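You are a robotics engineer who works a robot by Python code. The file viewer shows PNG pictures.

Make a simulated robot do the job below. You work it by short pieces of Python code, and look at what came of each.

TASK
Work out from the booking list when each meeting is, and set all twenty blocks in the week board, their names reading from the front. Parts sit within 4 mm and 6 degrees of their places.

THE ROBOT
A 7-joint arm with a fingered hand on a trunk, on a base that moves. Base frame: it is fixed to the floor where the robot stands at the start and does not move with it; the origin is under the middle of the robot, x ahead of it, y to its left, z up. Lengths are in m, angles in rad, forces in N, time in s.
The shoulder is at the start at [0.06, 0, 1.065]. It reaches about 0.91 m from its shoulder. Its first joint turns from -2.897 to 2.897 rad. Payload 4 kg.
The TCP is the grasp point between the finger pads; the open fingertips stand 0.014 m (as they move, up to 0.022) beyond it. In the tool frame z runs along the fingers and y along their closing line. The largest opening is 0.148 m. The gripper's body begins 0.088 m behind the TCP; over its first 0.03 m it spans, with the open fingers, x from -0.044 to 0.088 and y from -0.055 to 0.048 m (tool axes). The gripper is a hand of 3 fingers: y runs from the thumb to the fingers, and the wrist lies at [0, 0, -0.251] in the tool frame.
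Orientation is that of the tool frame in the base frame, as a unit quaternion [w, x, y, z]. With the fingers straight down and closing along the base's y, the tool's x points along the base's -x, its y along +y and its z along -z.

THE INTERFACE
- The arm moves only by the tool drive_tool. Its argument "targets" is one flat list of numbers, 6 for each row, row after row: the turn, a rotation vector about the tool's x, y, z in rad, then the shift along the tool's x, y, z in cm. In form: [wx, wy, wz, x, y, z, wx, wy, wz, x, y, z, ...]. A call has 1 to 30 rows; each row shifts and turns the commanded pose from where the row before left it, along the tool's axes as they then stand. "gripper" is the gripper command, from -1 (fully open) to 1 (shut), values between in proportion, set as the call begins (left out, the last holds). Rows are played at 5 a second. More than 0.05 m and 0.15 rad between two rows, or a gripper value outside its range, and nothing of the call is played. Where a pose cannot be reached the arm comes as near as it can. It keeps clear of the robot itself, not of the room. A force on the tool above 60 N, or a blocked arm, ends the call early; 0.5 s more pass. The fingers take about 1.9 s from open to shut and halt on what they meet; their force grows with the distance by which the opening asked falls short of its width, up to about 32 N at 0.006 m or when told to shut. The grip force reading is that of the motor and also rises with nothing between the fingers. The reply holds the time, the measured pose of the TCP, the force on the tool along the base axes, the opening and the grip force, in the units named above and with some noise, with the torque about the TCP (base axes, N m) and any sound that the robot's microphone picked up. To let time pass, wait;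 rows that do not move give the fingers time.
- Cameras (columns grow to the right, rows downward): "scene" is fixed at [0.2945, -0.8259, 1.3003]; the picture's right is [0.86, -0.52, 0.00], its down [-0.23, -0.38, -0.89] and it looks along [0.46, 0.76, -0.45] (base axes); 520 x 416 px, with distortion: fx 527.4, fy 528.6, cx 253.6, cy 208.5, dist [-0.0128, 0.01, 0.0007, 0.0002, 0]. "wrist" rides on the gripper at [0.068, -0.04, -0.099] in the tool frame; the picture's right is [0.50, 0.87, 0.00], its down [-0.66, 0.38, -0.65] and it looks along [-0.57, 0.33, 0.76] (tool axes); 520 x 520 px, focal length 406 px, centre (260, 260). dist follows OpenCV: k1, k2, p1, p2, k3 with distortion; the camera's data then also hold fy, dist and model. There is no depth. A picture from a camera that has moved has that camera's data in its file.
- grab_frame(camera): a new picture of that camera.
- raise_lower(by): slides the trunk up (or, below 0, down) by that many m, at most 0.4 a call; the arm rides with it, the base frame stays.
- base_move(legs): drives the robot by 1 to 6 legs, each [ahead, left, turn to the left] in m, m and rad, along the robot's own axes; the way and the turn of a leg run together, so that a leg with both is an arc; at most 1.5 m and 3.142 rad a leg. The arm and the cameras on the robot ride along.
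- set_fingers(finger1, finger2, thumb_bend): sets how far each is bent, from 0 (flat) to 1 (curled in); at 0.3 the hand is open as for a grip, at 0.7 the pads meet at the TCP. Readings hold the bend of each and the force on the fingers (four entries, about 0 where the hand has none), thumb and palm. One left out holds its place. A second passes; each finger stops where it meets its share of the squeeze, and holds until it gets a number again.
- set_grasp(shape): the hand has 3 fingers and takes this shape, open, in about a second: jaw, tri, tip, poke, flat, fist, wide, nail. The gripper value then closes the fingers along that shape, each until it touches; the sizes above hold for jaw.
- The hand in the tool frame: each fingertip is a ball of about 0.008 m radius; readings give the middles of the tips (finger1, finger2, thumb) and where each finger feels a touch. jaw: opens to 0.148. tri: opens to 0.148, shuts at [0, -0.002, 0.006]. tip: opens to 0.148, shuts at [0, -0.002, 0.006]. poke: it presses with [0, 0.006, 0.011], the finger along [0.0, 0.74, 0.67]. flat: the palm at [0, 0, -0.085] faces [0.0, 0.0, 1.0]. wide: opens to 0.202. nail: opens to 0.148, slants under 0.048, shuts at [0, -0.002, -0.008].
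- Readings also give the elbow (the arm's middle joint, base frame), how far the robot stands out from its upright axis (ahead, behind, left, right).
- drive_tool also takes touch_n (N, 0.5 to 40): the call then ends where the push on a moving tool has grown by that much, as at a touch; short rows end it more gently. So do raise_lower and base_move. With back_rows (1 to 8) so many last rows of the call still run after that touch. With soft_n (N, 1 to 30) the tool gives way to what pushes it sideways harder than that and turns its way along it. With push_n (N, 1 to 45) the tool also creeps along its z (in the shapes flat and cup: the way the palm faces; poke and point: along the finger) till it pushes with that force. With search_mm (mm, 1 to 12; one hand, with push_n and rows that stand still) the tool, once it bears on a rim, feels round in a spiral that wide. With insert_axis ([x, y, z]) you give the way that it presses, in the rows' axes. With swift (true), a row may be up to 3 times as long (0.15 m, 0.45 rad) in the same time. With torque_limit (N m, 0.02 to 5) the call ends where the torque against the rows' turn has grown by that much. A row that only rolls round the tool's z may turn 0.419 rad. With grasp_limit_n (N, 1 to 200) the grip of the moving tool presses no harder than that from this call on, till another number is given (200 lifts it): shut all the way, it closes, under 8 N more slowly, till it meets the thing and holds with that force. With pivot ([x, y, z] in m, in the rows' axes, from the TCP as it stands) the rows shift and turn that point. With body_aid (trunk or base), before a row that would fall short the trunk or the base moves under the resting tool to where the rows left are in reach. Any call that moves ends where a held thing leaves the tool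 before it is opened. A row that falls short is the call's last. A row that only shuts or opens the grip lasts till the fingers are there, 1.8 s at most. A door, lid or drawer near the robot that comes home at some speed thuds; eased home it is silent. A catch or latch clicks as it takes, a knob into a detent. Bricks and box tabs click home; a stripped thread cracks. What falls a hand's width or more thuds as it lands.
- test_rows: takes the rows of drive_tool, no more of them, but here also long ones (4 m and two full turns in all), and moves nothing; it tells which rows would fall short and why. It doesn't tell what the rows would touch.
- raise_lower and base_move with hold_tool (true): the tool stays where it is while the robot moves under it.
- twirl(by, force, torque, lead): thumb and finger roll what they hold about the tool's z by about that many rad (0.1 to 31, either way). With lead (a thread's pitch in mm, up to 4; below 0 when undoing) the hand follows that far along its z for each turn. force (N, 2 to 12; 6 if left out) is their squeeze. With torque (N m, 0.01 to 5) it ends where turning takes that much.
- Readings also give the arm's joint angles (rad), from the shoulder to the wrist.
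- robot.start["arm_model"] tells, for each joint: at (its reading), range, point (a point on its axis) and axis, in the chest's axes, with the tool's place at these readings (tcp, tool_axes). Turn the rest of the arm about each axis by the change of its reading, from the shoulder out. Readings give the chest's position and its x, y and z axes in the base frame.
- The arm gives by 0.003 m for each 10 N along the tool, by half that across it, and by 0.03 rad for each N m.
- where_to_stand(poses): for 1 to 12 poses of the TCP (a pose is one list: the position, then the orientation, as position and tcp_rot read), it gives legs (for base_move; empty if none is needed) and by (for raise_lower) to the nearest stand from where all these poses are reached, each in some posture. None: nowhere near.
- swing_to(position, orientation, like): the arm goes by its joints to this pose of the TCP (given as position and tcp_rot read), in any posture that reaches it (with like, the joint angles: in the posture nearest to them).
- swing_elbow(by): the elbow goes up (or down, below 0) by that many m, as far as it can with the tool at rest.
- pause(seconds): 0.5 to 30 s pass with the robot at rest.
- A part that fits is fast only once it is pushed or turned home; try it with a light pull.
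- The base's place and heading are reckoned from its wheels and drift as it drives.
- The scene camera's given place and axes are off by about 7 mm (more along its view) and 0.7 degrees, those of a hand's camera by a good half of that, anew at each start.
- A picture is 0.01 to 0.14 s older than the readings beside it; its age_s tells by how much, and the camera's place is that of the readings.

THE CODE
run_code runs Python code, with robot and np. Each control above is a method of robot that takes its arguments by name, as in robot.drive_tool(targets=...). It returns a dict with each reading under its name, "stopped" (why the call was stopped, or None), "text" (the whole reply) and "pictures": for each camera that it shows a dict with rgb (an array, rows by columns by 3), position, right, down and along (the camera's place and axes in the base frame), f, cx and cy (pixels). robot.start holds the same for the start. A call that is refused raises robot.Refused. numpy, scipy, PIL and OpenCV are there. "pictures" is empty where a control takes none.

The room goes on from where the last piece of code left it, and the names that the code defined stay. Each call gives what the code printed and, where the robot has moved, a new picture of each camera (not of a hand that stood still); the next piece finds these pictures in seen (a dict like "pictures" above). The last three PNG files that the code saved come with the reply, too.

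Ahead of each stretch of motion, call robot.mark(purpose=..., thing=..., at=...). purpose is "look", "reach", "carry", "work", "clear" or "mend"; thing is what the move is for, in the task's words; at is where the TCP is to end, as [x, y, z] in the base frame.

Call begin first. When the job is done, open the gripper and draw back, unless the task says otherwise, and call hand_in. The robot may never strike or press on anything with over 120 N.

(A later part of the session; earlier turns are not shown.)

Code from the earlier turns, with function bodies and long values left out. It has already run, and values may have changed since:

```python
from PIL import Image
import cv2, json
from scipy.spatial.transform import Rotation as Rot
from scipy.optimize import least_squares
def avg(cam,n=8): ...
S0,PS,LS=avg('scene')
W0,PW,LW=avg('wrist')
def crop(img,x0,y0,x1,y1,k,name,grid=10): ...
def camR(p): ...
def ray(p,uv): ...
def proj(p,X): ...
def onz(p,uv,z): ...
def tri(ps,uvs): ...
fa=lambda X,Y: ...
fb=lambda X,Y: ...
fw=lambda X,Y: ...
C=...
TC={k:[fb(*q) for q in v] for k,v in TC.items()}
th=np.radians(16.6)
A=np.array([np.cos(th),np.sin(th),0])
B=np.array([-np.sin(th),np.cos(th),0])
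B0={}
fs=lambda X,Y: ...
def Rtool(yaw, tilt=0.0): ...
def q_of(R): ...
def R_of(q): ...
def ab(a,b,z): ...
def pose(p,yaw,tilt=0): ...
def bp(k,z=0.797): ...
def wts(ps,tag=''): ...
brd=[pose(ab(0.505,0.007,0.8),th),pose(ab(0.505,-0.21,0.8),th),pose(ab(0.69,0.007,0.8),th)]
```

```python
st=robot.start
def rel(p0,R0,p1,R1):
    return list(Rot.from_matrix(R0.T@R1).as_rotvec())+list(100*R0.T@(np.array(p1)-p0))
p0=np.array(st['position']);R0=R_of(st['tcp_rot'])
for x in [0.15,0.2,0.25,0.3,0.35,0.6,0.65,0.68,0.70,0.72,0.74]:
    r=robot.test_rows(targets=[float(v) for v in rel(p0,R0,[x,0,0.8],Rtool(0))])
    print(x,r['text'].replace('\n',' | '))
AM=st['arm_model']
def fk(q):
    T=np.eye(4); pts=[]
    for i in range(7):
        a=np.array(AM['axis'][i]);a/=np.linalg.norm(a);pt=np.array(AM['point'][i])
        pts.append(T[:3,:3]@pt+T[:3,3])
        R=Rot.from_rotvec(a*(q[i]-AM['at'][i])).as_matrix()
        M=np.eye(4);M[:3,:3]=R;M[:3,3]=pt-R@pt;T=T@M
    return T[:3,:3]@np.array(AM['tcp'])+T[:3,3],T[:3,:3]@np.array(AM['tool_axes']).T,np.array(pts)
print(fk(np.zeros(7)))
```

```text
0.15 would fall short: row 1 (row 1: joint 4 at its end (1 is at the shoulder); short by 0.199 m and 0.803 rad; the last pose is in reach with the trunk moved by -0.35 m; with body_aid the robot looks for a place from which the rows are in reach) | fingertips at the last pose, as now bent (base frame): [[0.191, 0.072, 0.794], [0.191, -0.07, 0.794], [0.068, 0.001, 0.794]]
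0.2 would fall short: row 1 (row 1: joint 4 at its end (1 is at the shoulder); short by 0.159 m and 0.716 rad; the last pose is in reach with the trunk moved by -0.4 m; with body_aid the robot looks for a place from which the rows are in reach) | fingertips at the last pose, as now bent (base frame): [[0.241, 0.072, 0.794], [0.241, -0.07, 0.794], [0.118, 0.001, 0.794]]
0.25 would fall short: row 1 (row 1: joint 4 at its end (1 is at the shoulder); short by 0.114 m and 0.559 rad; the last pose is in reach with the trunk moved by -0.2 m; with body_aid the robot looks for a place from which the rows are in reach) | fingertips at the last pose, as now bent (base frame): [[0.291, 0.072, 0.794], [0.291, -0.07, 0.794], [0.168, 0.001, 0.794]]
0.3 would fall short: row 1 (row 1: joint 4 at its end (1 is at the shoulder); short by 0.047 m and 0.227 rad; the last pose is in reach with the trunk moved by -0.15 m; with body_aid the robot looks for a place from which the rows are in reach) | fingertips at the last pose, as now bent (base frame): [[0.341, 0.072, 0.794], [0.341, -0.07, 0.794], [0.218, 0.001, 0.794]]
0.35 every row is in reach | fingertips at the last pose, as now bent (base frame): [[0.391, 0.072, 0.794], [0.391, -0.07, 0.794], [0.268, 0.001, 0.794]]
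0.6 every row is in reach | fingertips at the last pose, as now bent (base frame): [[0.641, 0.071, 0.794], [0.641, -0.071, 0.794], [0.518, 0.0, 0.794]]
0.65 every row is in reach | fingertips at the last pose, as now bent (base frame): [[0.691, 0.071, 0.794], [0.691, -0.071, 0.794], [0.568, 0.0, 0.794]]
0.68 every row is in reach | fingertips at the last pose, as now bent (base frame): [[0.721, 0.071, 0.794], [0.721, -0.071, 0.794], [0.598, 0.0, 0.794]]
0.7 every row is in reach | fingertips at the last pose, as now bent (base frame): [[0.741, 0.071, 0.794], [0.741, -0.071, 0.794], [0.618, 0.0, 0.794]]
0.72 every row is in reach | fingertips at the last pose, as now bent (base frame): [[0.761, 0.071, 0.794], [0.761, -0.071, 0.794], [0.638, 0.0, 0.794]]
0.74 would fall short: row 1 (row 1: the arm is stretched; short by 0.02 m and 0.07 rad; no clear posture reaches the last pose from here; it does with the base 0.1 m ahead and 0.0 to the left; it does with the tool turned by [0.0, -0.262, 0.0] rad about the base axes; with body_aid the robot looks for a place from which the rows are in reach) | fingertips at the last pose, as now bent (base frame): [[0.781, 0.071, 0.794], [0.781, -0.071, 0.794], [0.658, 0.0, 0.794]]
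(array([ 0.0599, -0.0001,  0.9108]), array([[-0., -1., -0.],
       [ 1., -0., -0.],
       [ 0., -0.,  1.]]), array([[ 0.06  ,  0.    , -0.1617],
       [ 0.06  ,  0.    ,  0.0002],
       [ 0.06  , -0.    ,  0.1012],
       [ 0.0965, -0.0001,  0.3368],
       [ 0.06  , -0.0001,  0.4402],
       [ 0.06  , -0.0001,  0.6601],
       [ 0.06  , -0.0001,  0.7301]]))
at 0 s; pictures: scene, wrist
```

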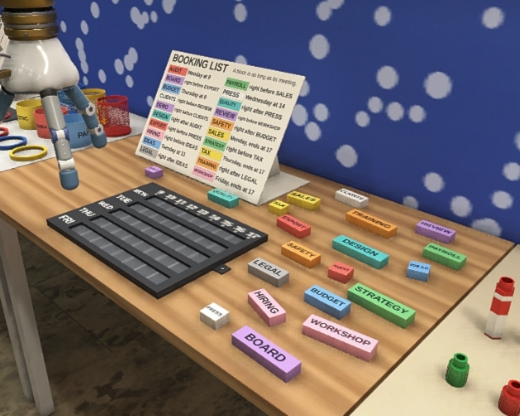

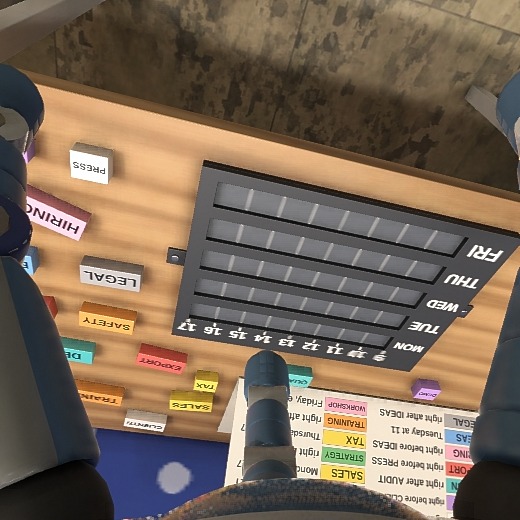

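```python
for nm,q,z in [('legL foot',(145,1303),0),('legL foot2',(166,1268),0),('legR a',(1243,1560),0.3),('legR b',(1560,1372),0.3),('legR a',(1243,1560),0.0),('legR b',(1560,1372),0.6),('edge1',(0,955),.772),('edge2',(1440,1300),.772)]:
    P=onz(W0,fw(*q),z)[0]; print(nm,P,'a,b %.3f %.3f'%(P@A,P@B))
for nm,q in [('legL',(135,1240)),('legL2',(85,1200))]:
    P=onz(S0,fs(*q),0)[0]; print(nm,P,'a,b %.3f %.3f'%(P@A,P@B))
# card top corners: intersect with the planes b=const
for q,b in [((915,232),-0.163),((517,151),0.307)]:
    d=ray(S0,fs(*q))[0]; t=(b-S0['position']@B)/(d@B); P=S0['position']+t*d; print('card top',P,P@A)
crop(W0['rgb'],150,140,520,400,4,'a.png')
```

```text
legL foot [0.362  0.5056 0.    ] a,b 0.491 0.381
legL foot2 [0.3935 0.5136 0.    ] a,b 0.524 0.380
legR a [ 0.5785 -0.3551  0.3   ] a,b 0.453 -0.506
legR b [ 0.7849 -0.5044  0.3   ] a,b 0.608 -0.708
legR a [ 0.6647 -0.4178  0.    ] a,b 0.518 -0.590
legR b [ 0.6259 -0.3892  0.6   ] a,b 0.489 -0.552
edge1 [0.4018 0.1924 0.772 ] a,b 0.440 0.070
edge2 [ 0.5385 -0.289   0.772 ] a,b 0.433 -0.431
legL [0.3485 0.5193 0.    ] a,b 0.482 0.398
legL2 [0.3142 0.6027 0.    ] a,b 0.473 0.488
card top [1.0066 0.13   1.0344] 1.0017933430083379
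card top [0.8813 0.5831 1.037 ] 1.0111579829263782
at 0 s; pictures: a.png
```

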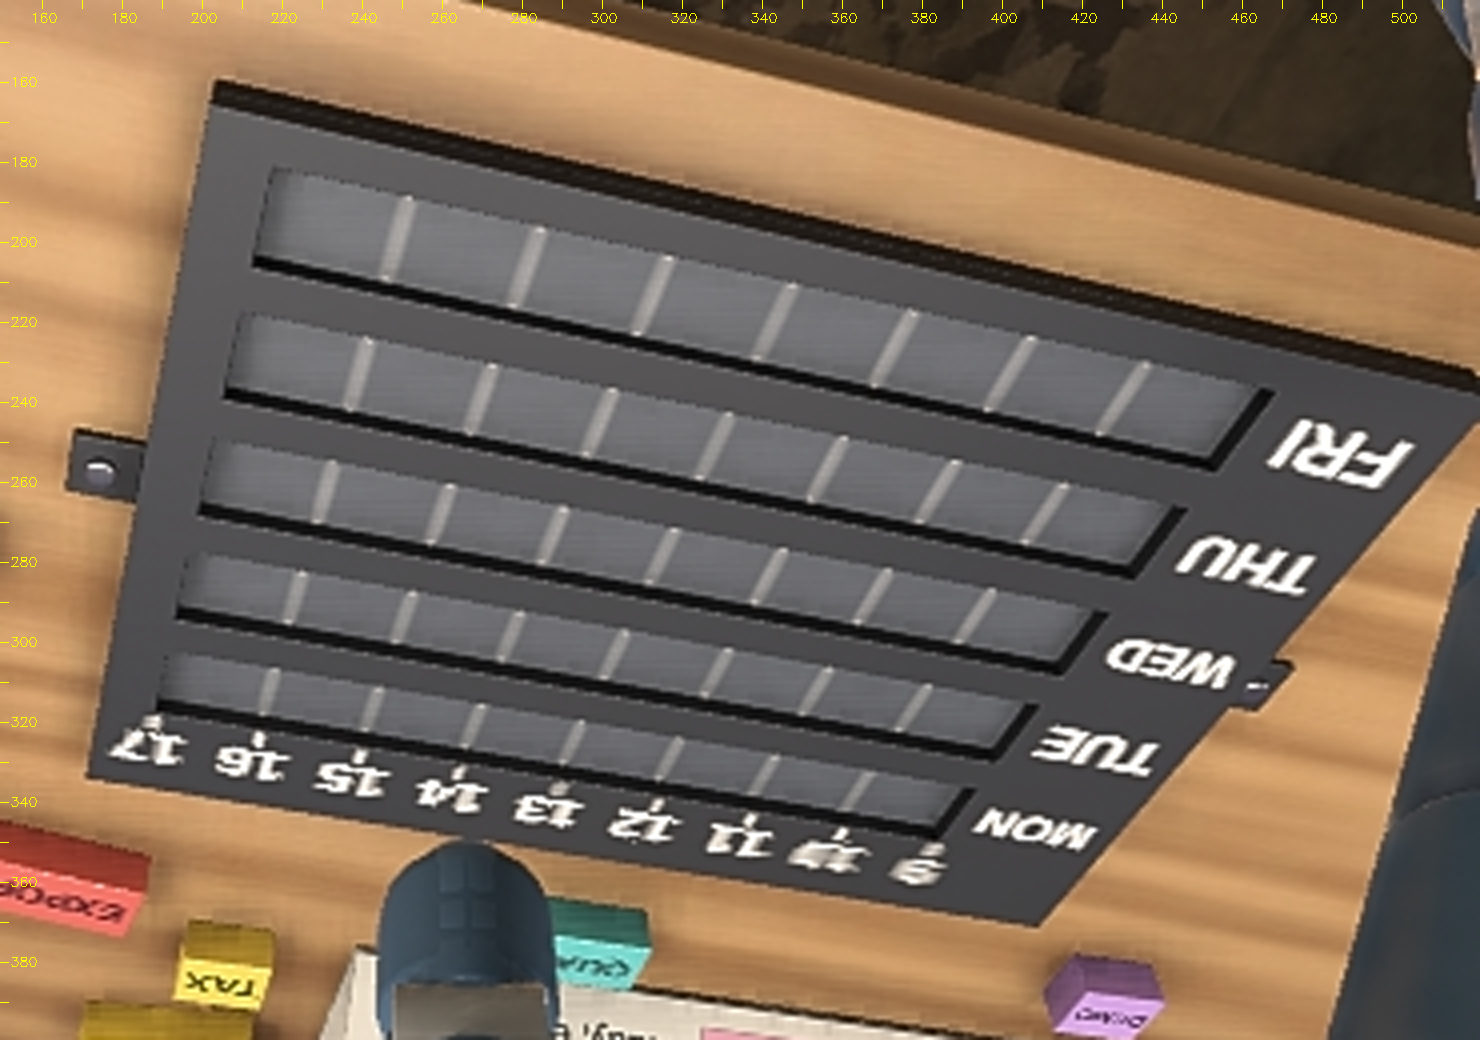

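```python
from scipy.ndimage import map_coordinates, gaussian_filter, gaussian_filter1d
def Rz(a): return np.array([[np.cos(a),-np.sin(a),0],[np.sin(a),np.cos(a),0],[0,0,1]])
def loc2w(c,yaw,L):
    # local: u to the right (along hours / along name), v away, w up
    L=np.asarray(L,float).reshape(-1,3)
    M=np.array([[np.sin(yaw),np.cos(yaw),0],[-np.cos(yaw),np.sin(yaw),0],[0,0,1]])
    return L@M.T+np.asarray(c)
def w2loc(c,yaw,X):
    M=np.array([[np.sin(yaw),np.cos(yaw),0],[-np.cos(yaw),np.sin(yaw),0],[0,0,1]])
    return (np.asarray(X,float).reshape(-1,3)-np.asarray(c))@M
GK=['hp','rp','sl','sw','zt','zf','u0','u1','v0','v1']
G=dict(hp=.036,rp=.0465,sl=.1445,sw=.0157,zt=.012,zf=.006,u0=-.202,u1=.162,v0=-.127,v1=.143)
def board_edges(G):
    E=[]  # (P0,P1,kind,name) ; kind: polarity along 'out' direction: (vec, sign) or 'ridge'
    zt,zf,sl,sw=G['zt'],G['zf'],G['sl'],G['sw']
    for r in range(5):
        v=(2-r)*G['rp']
        E.append(([-sl,v+sw,zt],[sl,v+sw,zt],([0,1,0],1),'farT',r))
        E.append(([-sl,v+sw,zf],[sl,v+sw,zf],([0,1,0],-1),'farF',r))
        E.append(([-sl,v-sw,zt],[sl,v-sw,zt],([0,1,0],1),'nearT',r))
        E.append(([-sl,v-sw,zt],[-sl,v+sw,zt],([-1,0,0],0),'leftT',r))
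        E.append(([sl,v-sw,zt],[sl,v+sw,zt],([1,0,0],0),'rightT',r))
        for h in range(-3,4): E.append(([h*G['hp'],v-sw+.008,zf],[h*G['hp'],v+sw-.002,zf],'ridge','line',r))
    u0,u1,v0,v1=G['u0'],G['u1'],G['v0'],G['v1']
    E.append(([u0,v1,zt],[u1,v1,zt],([0,1,0],1),'back',-1))
    E.append(([u0,v0,zt],[u1,v0,zt],([0,1,0],1),'frontT',-1))
    E.append(([u0,v0,0],[u1,v0,0],([0,1,0],-1),'frontB',-1))
    E.append(([u0,v0,zt],[u0,v1,zt],([-1,0,0],1),'oL',-1))
    E.append(([u1,v0,zt],[u1,v1,zt],([1,0,0],1),'oR',-1))
    return E
def samp(img,uv): return map_coordinates(img,[uv[...,1],uv[...,0]],order=1,mode='nearest')
def peak(g,ts):
    i=int(np.argmax(g))
    if i==0 or i==len(g)-1: return None,0
    d=g[i-1]-2*g[i]+g[i+1]
    return ts[i]+(0.5*(g[i-1]-g[i+1])/d if d<0 else 0)*(ts[1]-ts[0]),g[i]
def meas_board(p,c,yaw,G,rng=3,mask=None,step=7):
    gray=p['rgb'].astype(float).mean(2); H,Wd=gray.shape; out=[]
    ts=np.arange(-rng-1,rng+1.01,.25); cl=w2loc(c,yaw,p['position'])[0]
    for ei,(a,b,kind,nm,r) in enumerate(board_edges(G)):
        a=np.array(a);b=np.array(b)
        if nm=='oR' and cl[0]>G['u1']: continue
        if nm=='oL' and cl[0]<G['u0']: continue
        if nm in('frontT','frontB') and cl[1]>G['v0']-.03: continue
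        if nm in('farT','farF','nearT') and cl[1]>a[1]-.05: continue
        n=max(3,int(np.linalg.norm(b-a)/.004)); tt=(np.arange(n)+1)/(n+1)
        X=loc2w(c,yaw,a+np.outer(tt,b-a))
        if ((X-p['position'])@camR(p))[:,2].max()<.03: continue
        U=proj(p,X); U2=proj(p,loc2w(c,yaw,a+np.outer(tt+.001,b-a))); D=U2-U; D/=np.linalg.norm(D,axis=1,keepdims=True); N=np.c_[-D[:,1],D[:,0]]
        front=((X-p['position'])@camR(p))[:,2]>.03
        if kind!='ridge':
            U3=proj(p,loc2w(c,yaw,a+np.outer(tt,b-a)+1e-3*np.array(kind[0]))); N*=np.sign(((U3-U)*N).sum(1))[:,None]
            sg=kind[1]
            if nm=='leftT': sg=1 if cl[0]>-G['sl']+.05 else (-1 if cl[0]<-G['sl']+.005 else 0)
            if nm=='rightT': sg=1 if cl[0]<G['sl']-.05 else (-1 if cl[0]>G['sl']-.005 else 0)
            if sg==0: continue
        for t,u,d,nn,fr in zip(tt,U,D,N,front):
            if not fr or not(6<u[0]<Wd-7 and 6<u[1]<H-7): continue
            if mask is not None and mask[int(u[1]),int(u[0])]: continue
            pr=np.mean([samp(gray,u+np.outer(ts,nn)+k*d) for k in(-1.5,-.5,.5,1.5)],0)
            if kind=='ridge':
                wpx=.002*p['f']/np.linalg.norm(X[0]-p['position'])
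                g=gaussian_filter1d(pr,max(2.,4*wpx*.5),mode='nearest'); s,m=peak(g-np.percentile(g,10),ts); ok=m>4
            else:
                g=sg*gaussian_filter1d(pr,2,order=1,mode='nearest')*4; s,m=peak(g,ts); ok=m>5
            if s is not None and ok and abs(s)<=rng: out.append((ei,t,u+s*nn,nn))
    return out
def res_board(p,c,yaw,G,M):
    E=board_edges(G); Aa=np.array([e[0] for e in E]);Bb=np.array([e[1] for e in E])
    ei=np.array([m[0] for m in M]);t=np.array([m[1] for m in M])[:,None]
    U=proj(p,loc2w(c,yaw,Aa[ei]*(1-t)+Bb[ei]*t))
    return ((U-np.array([m[2] for m in M]))*np.array([m[3] for m in M])).sum(1)
def adj(p,d):
    q=dict(p); R=camR(p)@Rot.from_rotvec(d[3:6]).as_matrix()
    q['position']=p['position']+camR(p)@np.array(d[:3]); q['right'],q['down'],q['along']=R.T; return q
def draw(p,segs,name,k=3,box=None,rot=False,pts=None):
    a=cv2.resize(p['rgb'],None,fx=k,fy=k,interpolation=cv2.INTER_CUBIC)
    for P0,P1,*col in segs:
        X=np.array(P0)+np.outer(np.linspace(0,1,9),np.array(P1)-P0)
        X=X[((X-p['position'])@camR(p))[:,2]>.02]
        if len(X)<2: continue
        U=np.clip((proj(p,X)+.5)*k-.5,-1e4,1e4)
        cv2.polylines(a,[np.round(U*16).astype(np.int32)],False,col[0] if col else (0,255,0),1,cv2.LINE_AA,4)
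    if pts is not None:
        for u in pts: cv2.circle(a,tuple(np.round(((np.array(u)+.5)*k-.5)).astype(int).tolist()),2,(255,0,0),-1)
    if box: a=a[box[1]*k:box[3]*k,box[0]*k:box[2]*k]
    if rot: a=a[::-1,::-1]
    Image.fromarray(np.ascontiguousarray(a)).save(name)
def board_segs(c,yaw,G): return [tuple(loc2w(c,yaw,[e[0],e[1]])) for e in board_edges(G)]
# init from clicked points
def lp(G): 
    zt=G['zt'];return {'BL':[G['u0'],G['v1'],zt],'BR':[G['u1'],G['v1'],zt],'FR':[G['u1'],G['v0'],zt],'FRb':[G['u1'],G['v0'],0],'monL':[-G['sl'],2*G['rp']+G['sw'],zt],'monR':[G['sl'],2*G['rp']+G['sw'],zt],'friL':[-G['sl'],-2*G['rp']+G['sw'],zt],'friR':[G['sl'],-2*G['rp']+G['sw'],zt],'friLf':[-G['sl'],-2*G['rp']-G['sw'],zt],'friRf':[G['sl'],-2*G['rp']-G['sw'],zt]}
g0=np.array([G[k] for k in GK])
def unp(x): return x[:3],x[3],dict(zip(GK,x[4:14])),adj(S0,x[14:20]),adj(W0,x[20:26])
def pri(x): return np.r_[x[14:17]/.005,x[17:20]/.008,x[20:23]/.003,x[23:26]/.005,(x[4:14]-g0)/.005]
def f(x):
    c,yaw,G_,s,w=unp(x); L=lp(G_); X=loc2w(c,yaw,list(L.values()))
    return np.r_[(proj(s,X)-[C[k][0] for k in L]).ravel()/.7,(proj(w,X)-[C[k][1] for k in L]).ravel()/.7,pri(x)]
x=least_squares(f,np.r_[.6,.05,.773,th,g0,np.zeros(12)],x_scale=.01).x
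for it in range(3):
    c,yaw,G_,s,w=unp(x); Ms=meas_board(s,c,yaw,G_,1.5);Mw=meas_board(w,c,yaw,G_,1.5)
    def f2(x):
        c,yaw,G_,s,w=unp(x); return np.r_[res_board(s,c,yaw,G_,Ms)/.5,res_board(w,c,yaw,G_,Mw)/.5,pri(x)]
    x=least_squares(f2,x,x_scale=.01,loss='soft_l1').x
c,yaw,G,s,w=unp(x); print(c,np.degrees(yaw),{k:round(v,5) for k,v in G.items()},x[14:20],x[20:],len(Ms),len(Mw),res_board(s,c,yaw,G,Ms).std(),res_board(w,c,yaw,G,Mw).std())
BC,BY=c.copy(),yaw; Sc,Wc=s,w; xfit0=x.copy()
draw(w,board_segs(c,yaw,G),'a.png',4,(150,140,520,400)); draw(s,board_segs(c,yaw,G),'b.png',6,(30,150,290,310))
```

```text
[0.6063 0.0642 0.7696] 15.586283243657919 {'hp': np.float64(0.03663), 'rp': np.float64(0.04691), 'sl': np.float64(0.14668), 'sw': np.float64(0.01583), 'zt': np.float64(0.0139), 'zf': np.float64(0.00758), 'u0': np.float64(-0.21103), 'u1': np.float64(0.16626), 'v0': np.float64(-0.12336), 'v1': np.float64(0.15194)} [-0.0043  0.0064  0.0036  0.0072  0.0056 -0.0092] [-0.0013  0.0015 -0.0012 -0.0002  0.0051  0.0002] 1647 1722 0.10932659809156375 0.13425631520769876
at 0 s; pictures: a.png, b.png
```

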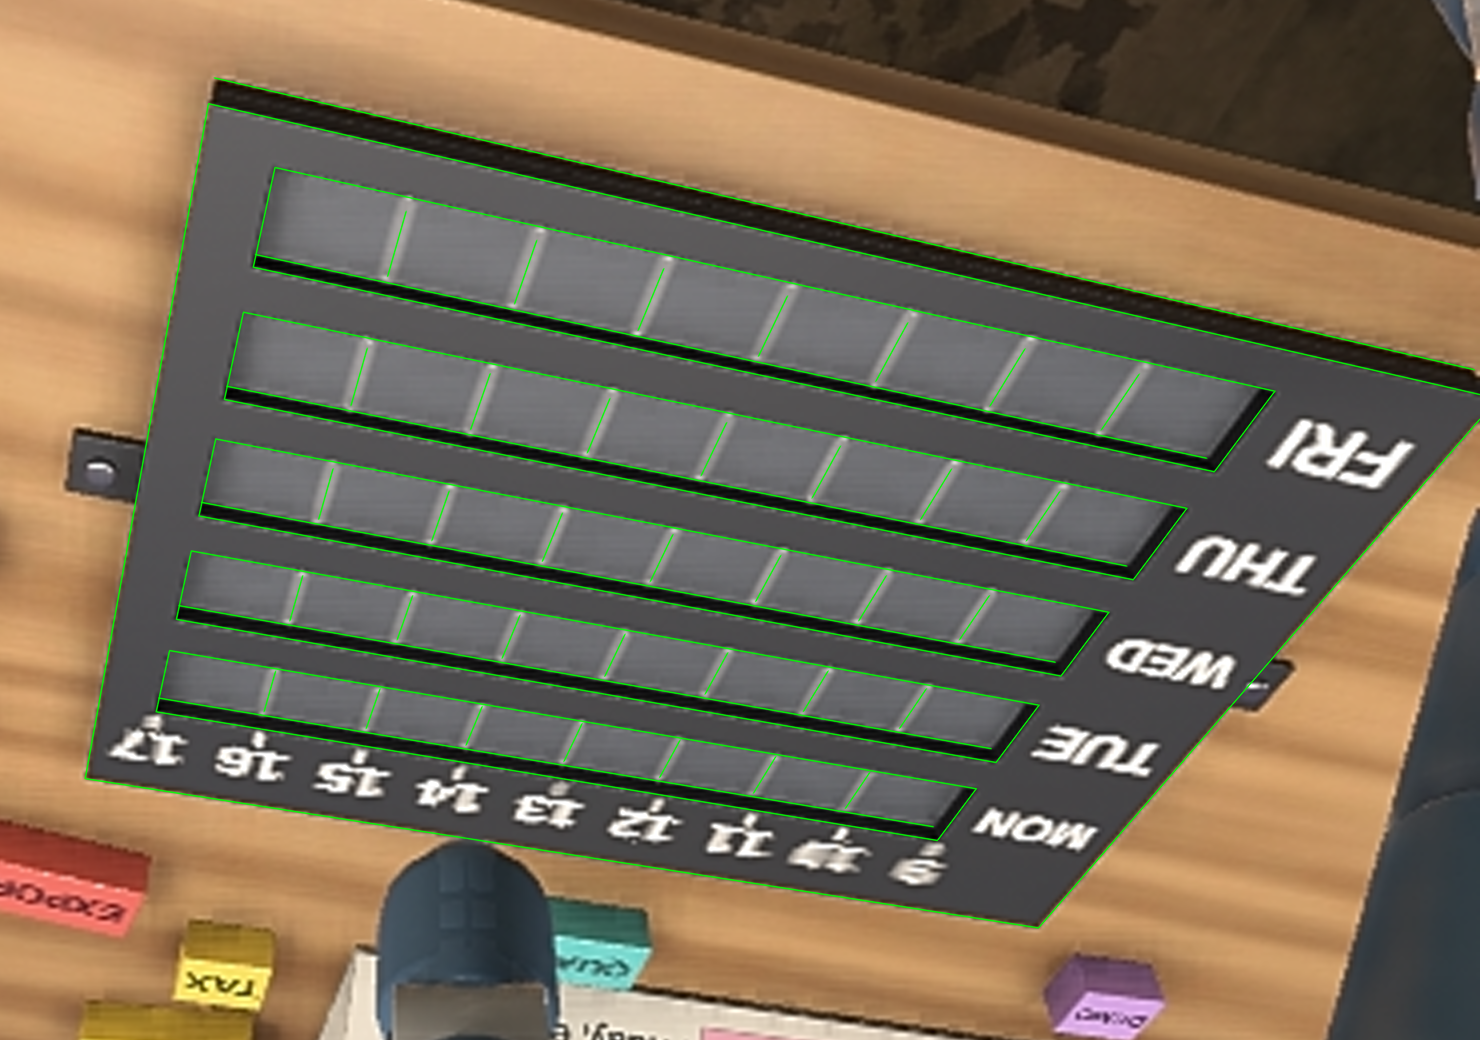

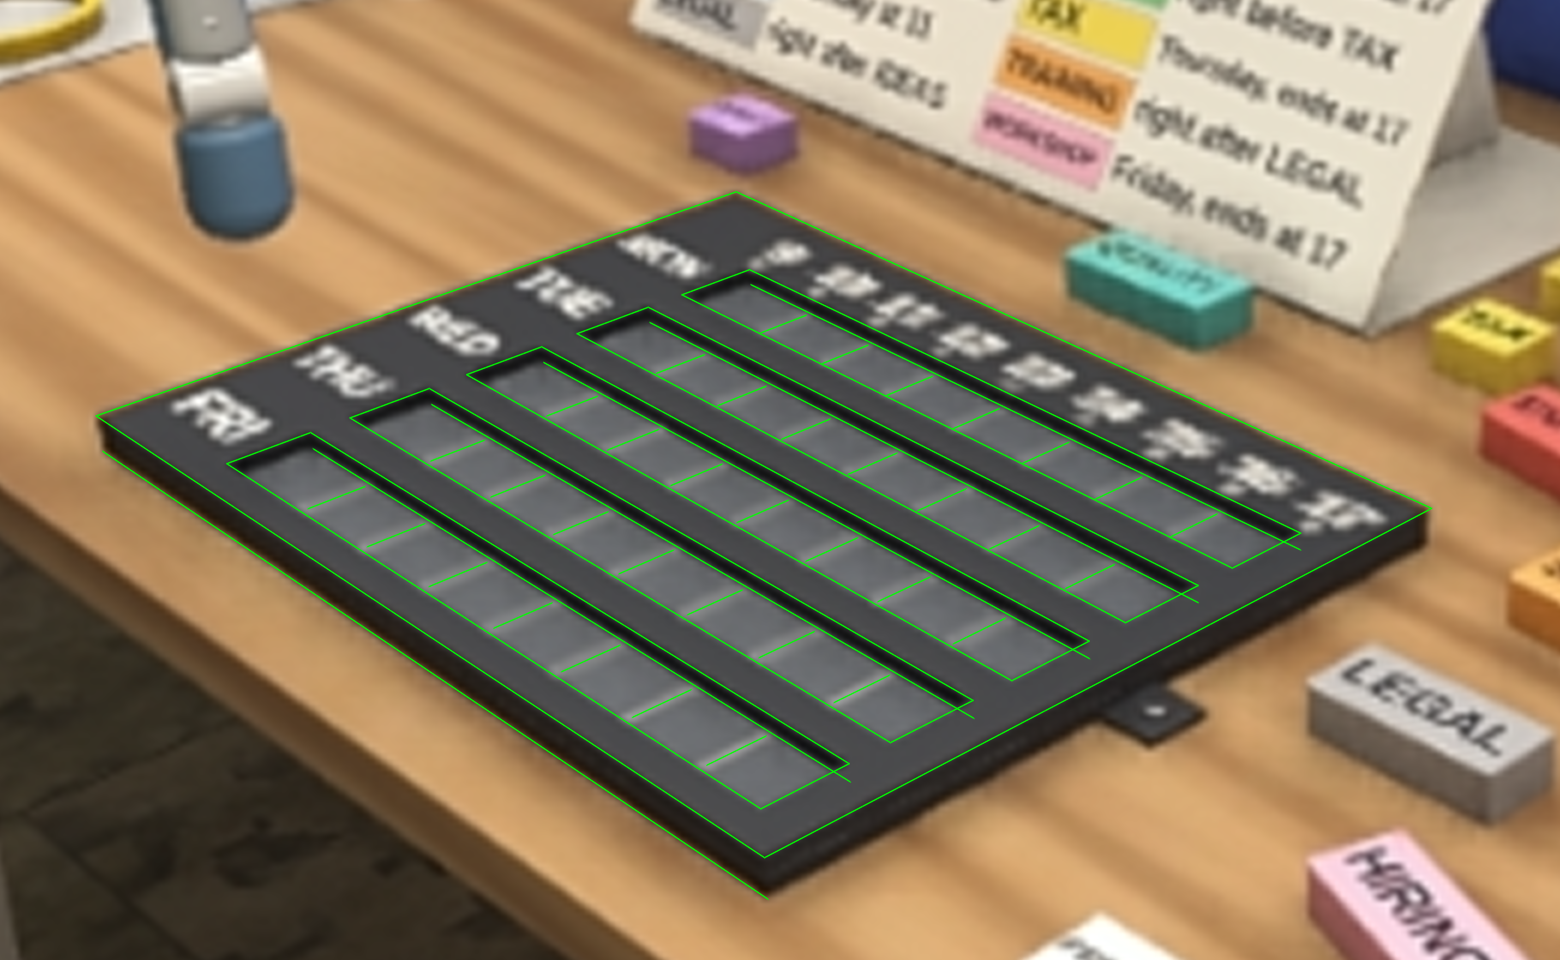

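```python
PLAN={'AUDIT':(0,9,1),'DESIGN':(0,10,3),'PAYROLL':(0,13,2),'SALES':(0,15,2),
'HIRING':(1,9,2),'IDEAS':(1,11,1),'LEGAL':(1,12,2),'TRAINING':(1,14,3),
'BOARD':(2,9,3),'EXPORT':(2,12,2),'PRESS':(2,14,1),'QUALITY':(2,15,2),
'BUDGET':(3,9,2),'SAFETY':(3,11,2),'STRATEGY':(3,13,3),'TAX':(3,16,1),
'DEMO':(4,9,1),'CLIENTS':(4,10,2),'REVIEW':(4,12,2),'WORKSHOP':(4,14,3)}
def Myaw(yaw): return np.array([[np.sin(yaw),np.cos(yaw),0],[-np.cos(yaw),np.sin(yaw),0],[0,0,1]])
# cuboid: origin at the centre of its TOP face, axes M (u,v,w)
CE=[]
for ax in range(3):
    o=[i for i in range(3) if i!=ax]
    for s1 in(-1,1):
        for s2 in(-1,1):
            a=np.zeros(3);a[o[0]]=s1;a[o[1]]=s2;b=a.copy();a[ax]=-1;b[ax]=1
            CE.append((a,b,(o[0],s1),(o[1],s2)))
CA=np.array([e[0] for e in CE]);CB=np.array([e[1] for e in CE])
def cub(c,M,dim,Q): return (np.asarray(Q)*np.array(dim)/2-[0,0,dim[2]/2])@M.T+c
def vis_edges(p,c,M,dim,marg=.06):
    cl=(p['position']-c)@M+[0,0,dim[2]/2]; d=np.linalg.norm(cl); out=[]
    for i,(a,b,f1,f2) in enumerate(CE):
        v=[(cl[f[0]]*f[1]-dim[f[0]]/2)/d for f in(f1,f2)]
        if max(v)>marg: out.append(i)
    return out
def meas_cub(p,c,M,dim,rng=2.5,mask=None,thr=6,skip=()):
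    img=p['rgb'].astype(float);H,Wd=img.shape[:2];ts=np.arange(-rng-1,rng+1.01,.25);out=[]
    for i in vis_edges(p,c,M,dim):
        if i in skip: continue
        P=cub(c,M,dim,[CA[i],CB[i]])
        if ((P-p['position'])@camR(p))[:,2].min()<.02: continue
        U=proj(p,P);L=np.linalg.norm(U[1]-U[0])
        if L<7: continue
        d=(U[1]-U[0])/L;nn=np.array([-d[1],d[0]]);n=int(np.clip(L/2.5,2,60));m=min(.3,2.5/L)
        tt=np.linspace(m,1-m,n);UU=proj(p,P[0]+np.outer(tt,P[1]-P[0]))
        for t,u in zip(tt,UU):
            if not(5<u[0]<Wd-6 and 5<u[1]<H-6): continue
            if mask is not None and mask[int(u[1]),int(u[0])]: continue
            q=u+np.outer(ts,nn)
            pr=np.array([np.mean([samp(img[...,ch],q+k*d) for k in(-1,0,1)],0) for ch in range(3)])
            g=gaussian_filter1d(pr,2,order=1,axis=1,mode='nearest')*4
            gl=g.mean(0); g=np.sqrt(gl**2*1.0+((g-gl)**2).sum(0)*.7)
            s_,mg=peak(g,ts)
            if s_ is not None and mg>thr and abs(s_)<=rng: out.append((i,t,u+s_*nn,nn))
    return out
def res_cub(p,c,M,dim,Ms):
    if not Ms: return np.zeros(0)
    ei=np.array([m[0] for m in Ms]);t=np.array([m[1] for m in Ms])[:,None]
    U=proj(p,cub(c,M,dim,CA[ei]*(1-t)+CB[ei]*t))
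    return ((U-np.array([m[2] for m in Ms]))*np.array([m[3] for m in Ms])).sum(1)
def cub_segs(p,c,M,dim): return [tuple(cub(c,M,dim,[CA[i],CB[i]])) for i in vis_edges(p,c,M,dim,0)]
D=dict(W=.029,H=.017,gap=.001)
def dims(k,D_=None):
    D_=D_ or D; return [PLAN[k][2]*G['hp']-D_['gap'],D_['W'],D_['H']]
names=list(PLAN); xs=[]
for k in names:
    P=onz(Sc,TC[k],BC[2]+.017);u=(P[1]-P[0]+P[2]-P[3])/2; xs+=[*P.mean(0)[:2],np.arctan2(u[1],u[0])+np.pi/2]
x=np.r_[xs,.029,.017,.001,BC[2]]
inW=['PRESS','LEGAL','SAFETY','EXPORT','TAX','SALES','CLIENTS','DEMO']
def ub(x,i):
    D_=dict(W=x[60],H=x[61],gap=x[62]); return np.array([x[3*i],x[3*i+1],x[63]+x[61]]),Myaw(x[3*i+2]),dims(names[i],D_)
for rng in(2,1.5,1.2):
    MM=[(i,p,meas_cub(p,*ub(x,i),rng=rng)) for i,k in enumerate(names) for p in ([Sc,Wc] if k in inW else [Sc])]
    x=least_squares(lambda x:np.concatenate([res_cub(p,*ub(x,i),m) for i,p,m in MM])/.3,x,x_scale=.01,loss='cauchy').x
print(x[60:],BC)
BL={}
for i,k in enumerate(names):
    c,M,dm=ub(x,i);BL[k]=np.r_[w2loc(BC,BY,c)[0][:2],x[3*i+2]-BY]; print(f'{k:9s}',c,'loc',BL[k][:2],'%.1f'%np.degrees(BL[k][2]))
D=dict(W=x[60],H=x[61],gap=x[62])
draw(Sc,sum([cub_segs(Sc,*ub(x,i)) for i in range(20)],[]),'a.png',5,(135,160,480,390))
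draw(Wc,sum([cub_segs(Wc,*ub(x,i)) for i in range(20)],[]),'b.png',4,(0,130,330,440))
```

```text
[0.0308 0.0183 0.0008 0.7696] [0.6063 0.0642 0.7696]
AUDIT     [ 0.8385 -0.2294  0.7879] loc [0.3451 0.1448] 7.9
DESIGN    [ 0.9162 -0.1913  0.7879] loc [0.3293 0.2299] -2.5
PAYROLL   [ 1.0423 -0.2853  0.7879] loc [0.4538 0.326 ] -0.5
SALES     [0.9566 0.046  0.7879] loc [0.1116 0.3325] 6.0
HIRING    [ 0.67   -0.2477  0.7879] loc [ 0.3175 -0.0225] -18.7
IDEAS     [ 0.9621 -0.2965  0.7879] loc [0.443  0.2458] 18.8
LEGAL     [ 0.7274 -0.1632  0.7879] loc [0.2515 0.0555] 0.6
TRAINING  [ 1.0133 -0.1157  0.7879] loc [0.2826 0.3436] -4.6
BOARD     [ 0.6116 -0.3363  0.7879] loc [ 0.3871 -0.1026] -2.4
EXPORT    [ 0.8657 -0.0443  0.7879] loc [0.1741 0.2207] -8.1
PRESS     [ 0.5878 -0.2259  0.7879] loc [ 0.2745 -0.0958] 0.7
QUALITY   [0.804  0.1487 0.7879] loc [-0.0283  0.2131] 0.4
BUDGET    [ 0.7628 -0.2856  0.7879] loc [0.3789 0.0568] -0.1
SAFETY    [ 0.8132 -0.1431  0.7879] loc [0.2552 0.1436] -2.4
STRATEGY  [ 0.8324 -0.3359  0.7879] loc [0.4461 0.1103] -2.0
TAX       [0.8872 0.0414 0.7879] loc [0.0974 0.2644] 1.3
DEMO      [0.725  0.3743 0.7879] loc [-0.2668  0.1976] 1.4
CLIENTS   [ 1.061  -0.0002  0.7879] loc [0.1842 0.4206] -4.6
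REVIEW    [ 1.1032 -0.2098  0.7879] loc [0.3974 0.405 ] 1.4
WORKSHOP  [ 0.7237 -0.364   0.7879] loc [ 0.4439 -0.002 ] 9.0
at 0 s; pictures: a.png, b.png
```

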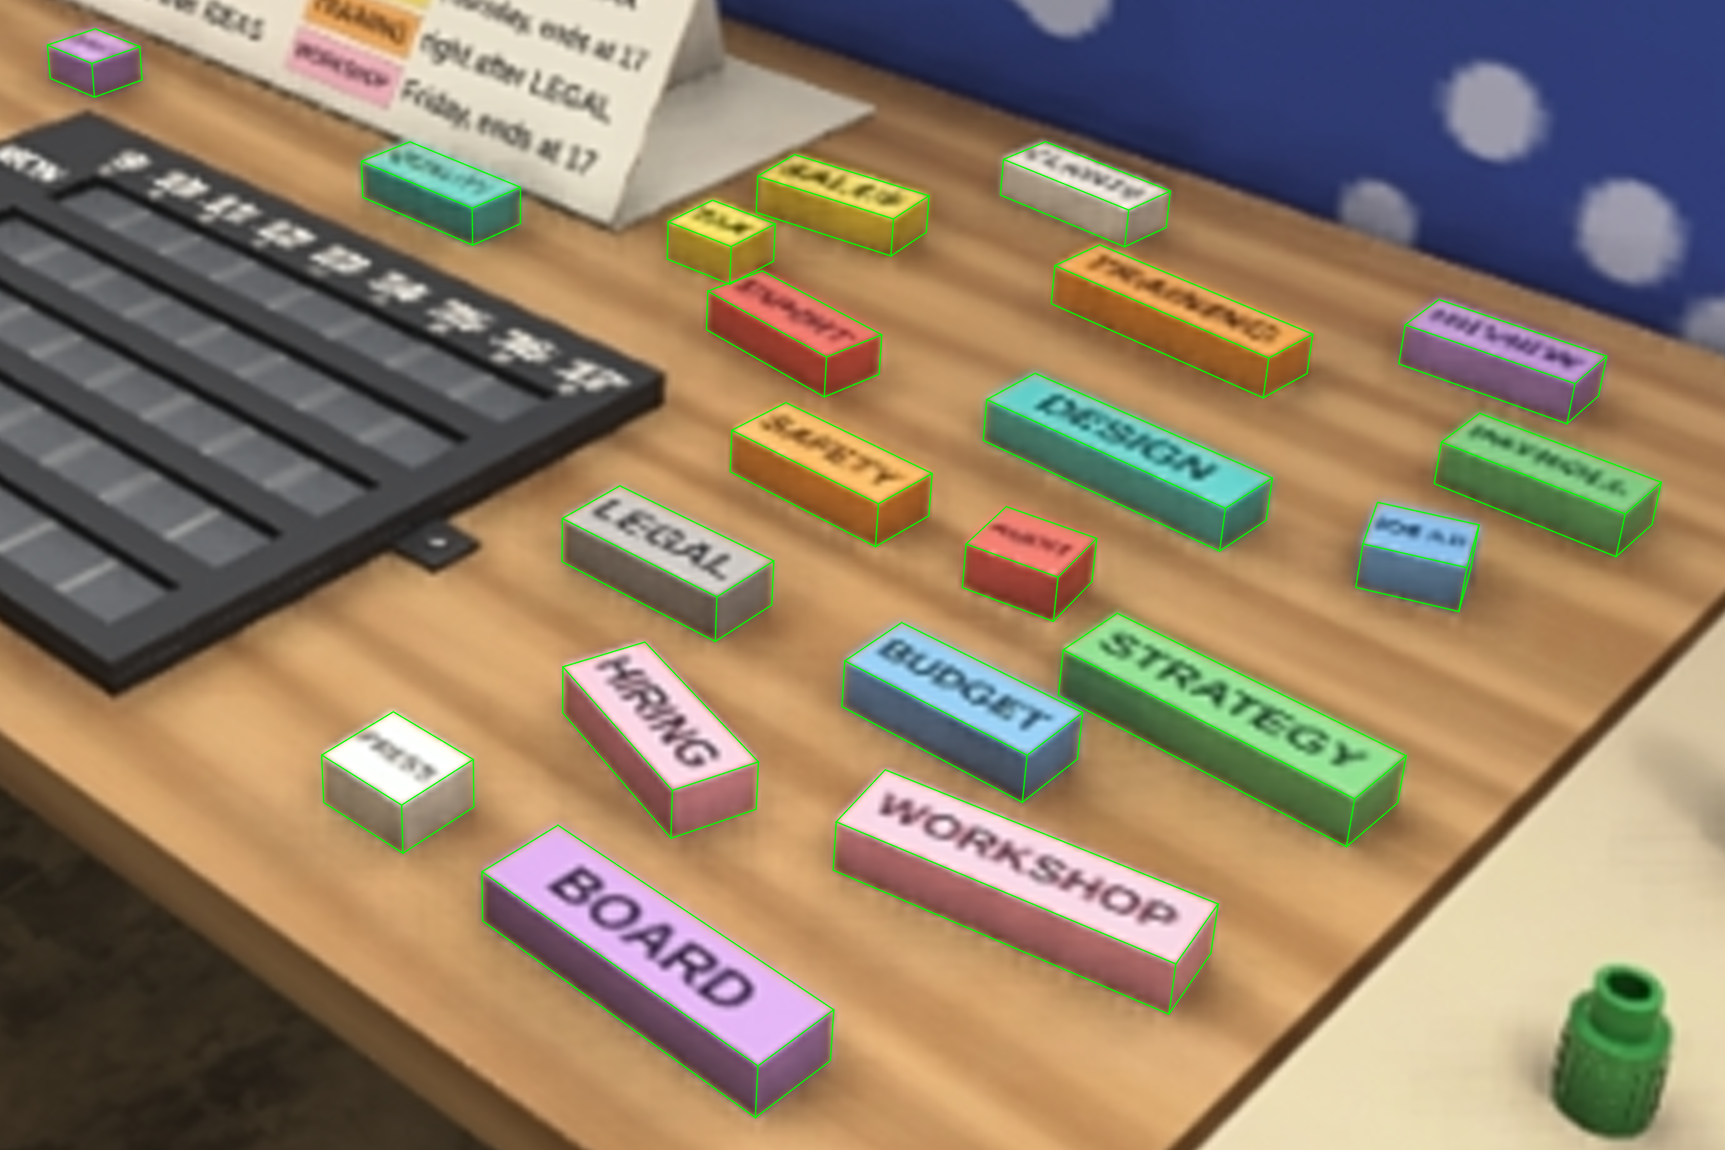

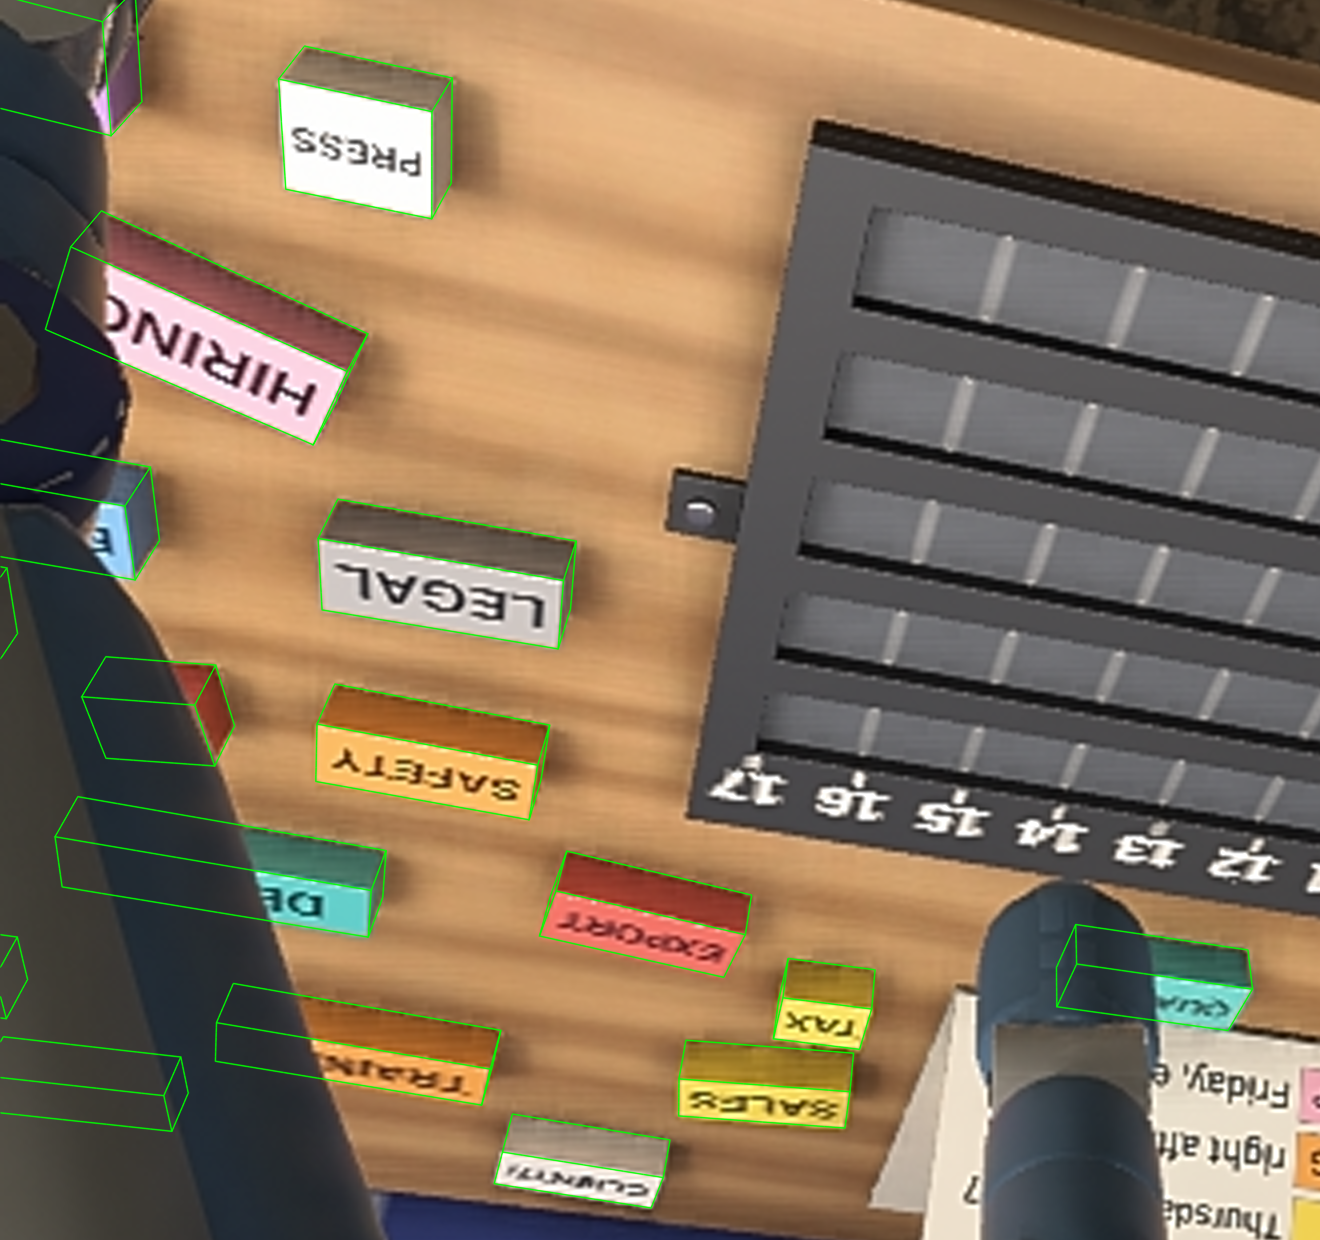

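```python
import time
LAST={'r':robot.start}
BC0,BY0=BC.copy(),BY
def show(r,keys=('time','stopped','position','tcp_rot','ft_force','ft_torque','grip_width','finger_force','bend','finger forces','fingertips','joint angles','robot x, y, heading','stands out','chest position')):
    for k in keys:
        if k in r: print(' ',k,r[k])
def leg_to(x,y,h):
    x0,y0,h0=LAST['r']['robot x, y, heading']; d=Rz(-h0)[:2,:2]@[x-x0,y-y0]; t=h-h0
    if abs(t)>1e-4: d=Rz(-t/2)[:2,:2]@d*(t/2)/np.sin(t/2)
    return [float(d[0]),float(d[1]),float(t)]
def stand(u,v,dh=0):
    s=loc2w(BC,BY,[u,v,0])[0]; h=BY+dh
    return leg_to(s[0]-.06*np.cos(h),s[1]-.06*np.sin(h),h)
leg=stand(.15,-.365); print(leg)
tw=loc2w(BC,BY,[*BL['WORKSHOP'][:2],.027])[0]
robot.mark(purpose='reach',thing='WORKSHOP block',at=tw.tolist())
r=robot.base_move(legs=[leg]); LAST['r']=r; print(r['text'])
```

```text
[0.20721318642283865, -0.2255910653281655, 0.27203196075025227]
time: 2.1
position: [0.6564, -0.2197, 1.0533]
tcp_rot: [0.0, -0.135, 0.991, 0.0]
ft_force: [0.1, 0.4, 0.0]
ft_torque: [0.0, -0.05, 0.04]
grip_width: 0.1482
finger_force: 0.0
shape: jaw
bend: [0.3, 0.3, 0.3]
finger forces: [0.0, 0.1, 0.1, 0.1, 0.0, 0.0]
fingertips: [[0.0714, 0.041, 0.0063], [-0.0708, 0.0411, 0.0056], [0.0004, -0.082, 0.0055]]
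joint angles: [0.326, 0.061, -0.059, 1.918, 0.003, 1.162, -1.958]
elbow: [0.3463, -0.1843, 1.4018]
trunk travel left (down, up): [-0.5, 0.09]
robot x, y, heading: [0.2341, -0.1967, 0.271]
stands out: [0.484, 0.338, 0.324, 0.282]
chest position: [0.2335, -0.1956, 1.0639]
chest axes: [[0.9631, 0.2692, 0.0006], [-0.2692, 0.9631, -0.0004], [-0.0006, 0.0002, 1.0]]
at 2 s; pictures: scene, wrist
```

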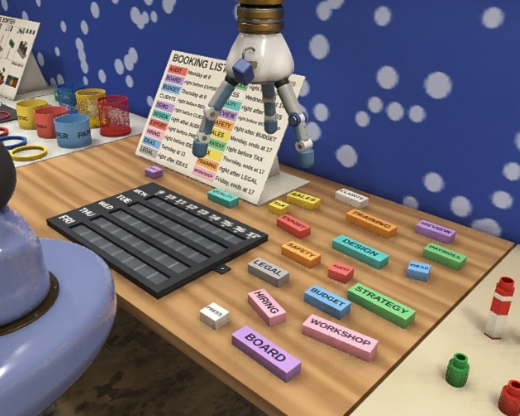

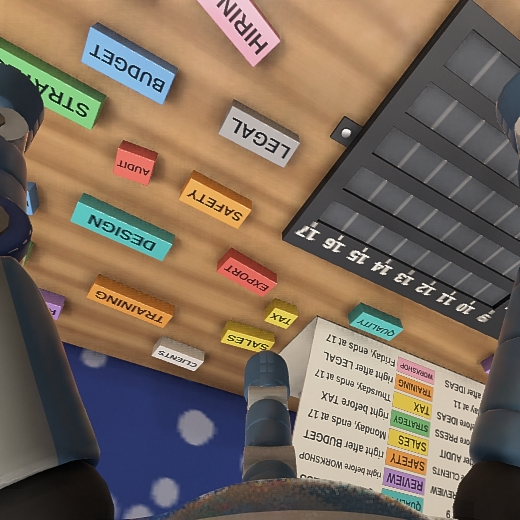

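```python
S1,_,_=avg('scene',4); W1,_,_=avg('wrist',4)
def scam(p):
    q=dict(Sc); q['rgb']=p['rgb']; return q
s=scam(S1); ch=np.array(r['chest position']); h=r['robot x, y, heading'][2]
def circ(c,R,z,col):
    t=np.linspace(0,2*np.pi,49); P=np.c_[c[0]+R*np.cos(t),c[1]+R*np.sin(t),z+0*t]; return [(P[i],P[i+1],col) for i in range(48)]
sh=ch+.06*np.array([np.cos(h),np.sin(h),0])
segs=circ(sh,.075,.87,(0,255,0))+circ(sh,.15,.85,(255,0,0))+circ(sh,.15,.8,(255,255,0))+circ(sh,.15,.75,(0,255,255))
draw(s,segs,'a.png',5,(0,130,200,416))
print(proj(s,sh),proj(s,sh-[0,0,.16]))
crop(S1['rgb'],180,0,340,180,7,'b.png')
Image.fromarray(W1['rgb'][::-1,::-1]).resize((1560,1560),Image.LANCZOS).save('w.png')
```

```text
[[-44.0402 172.2671]] [[-13.8798 289.9981]]
at 2 s; pictures: a.png, b.png, w.png
```

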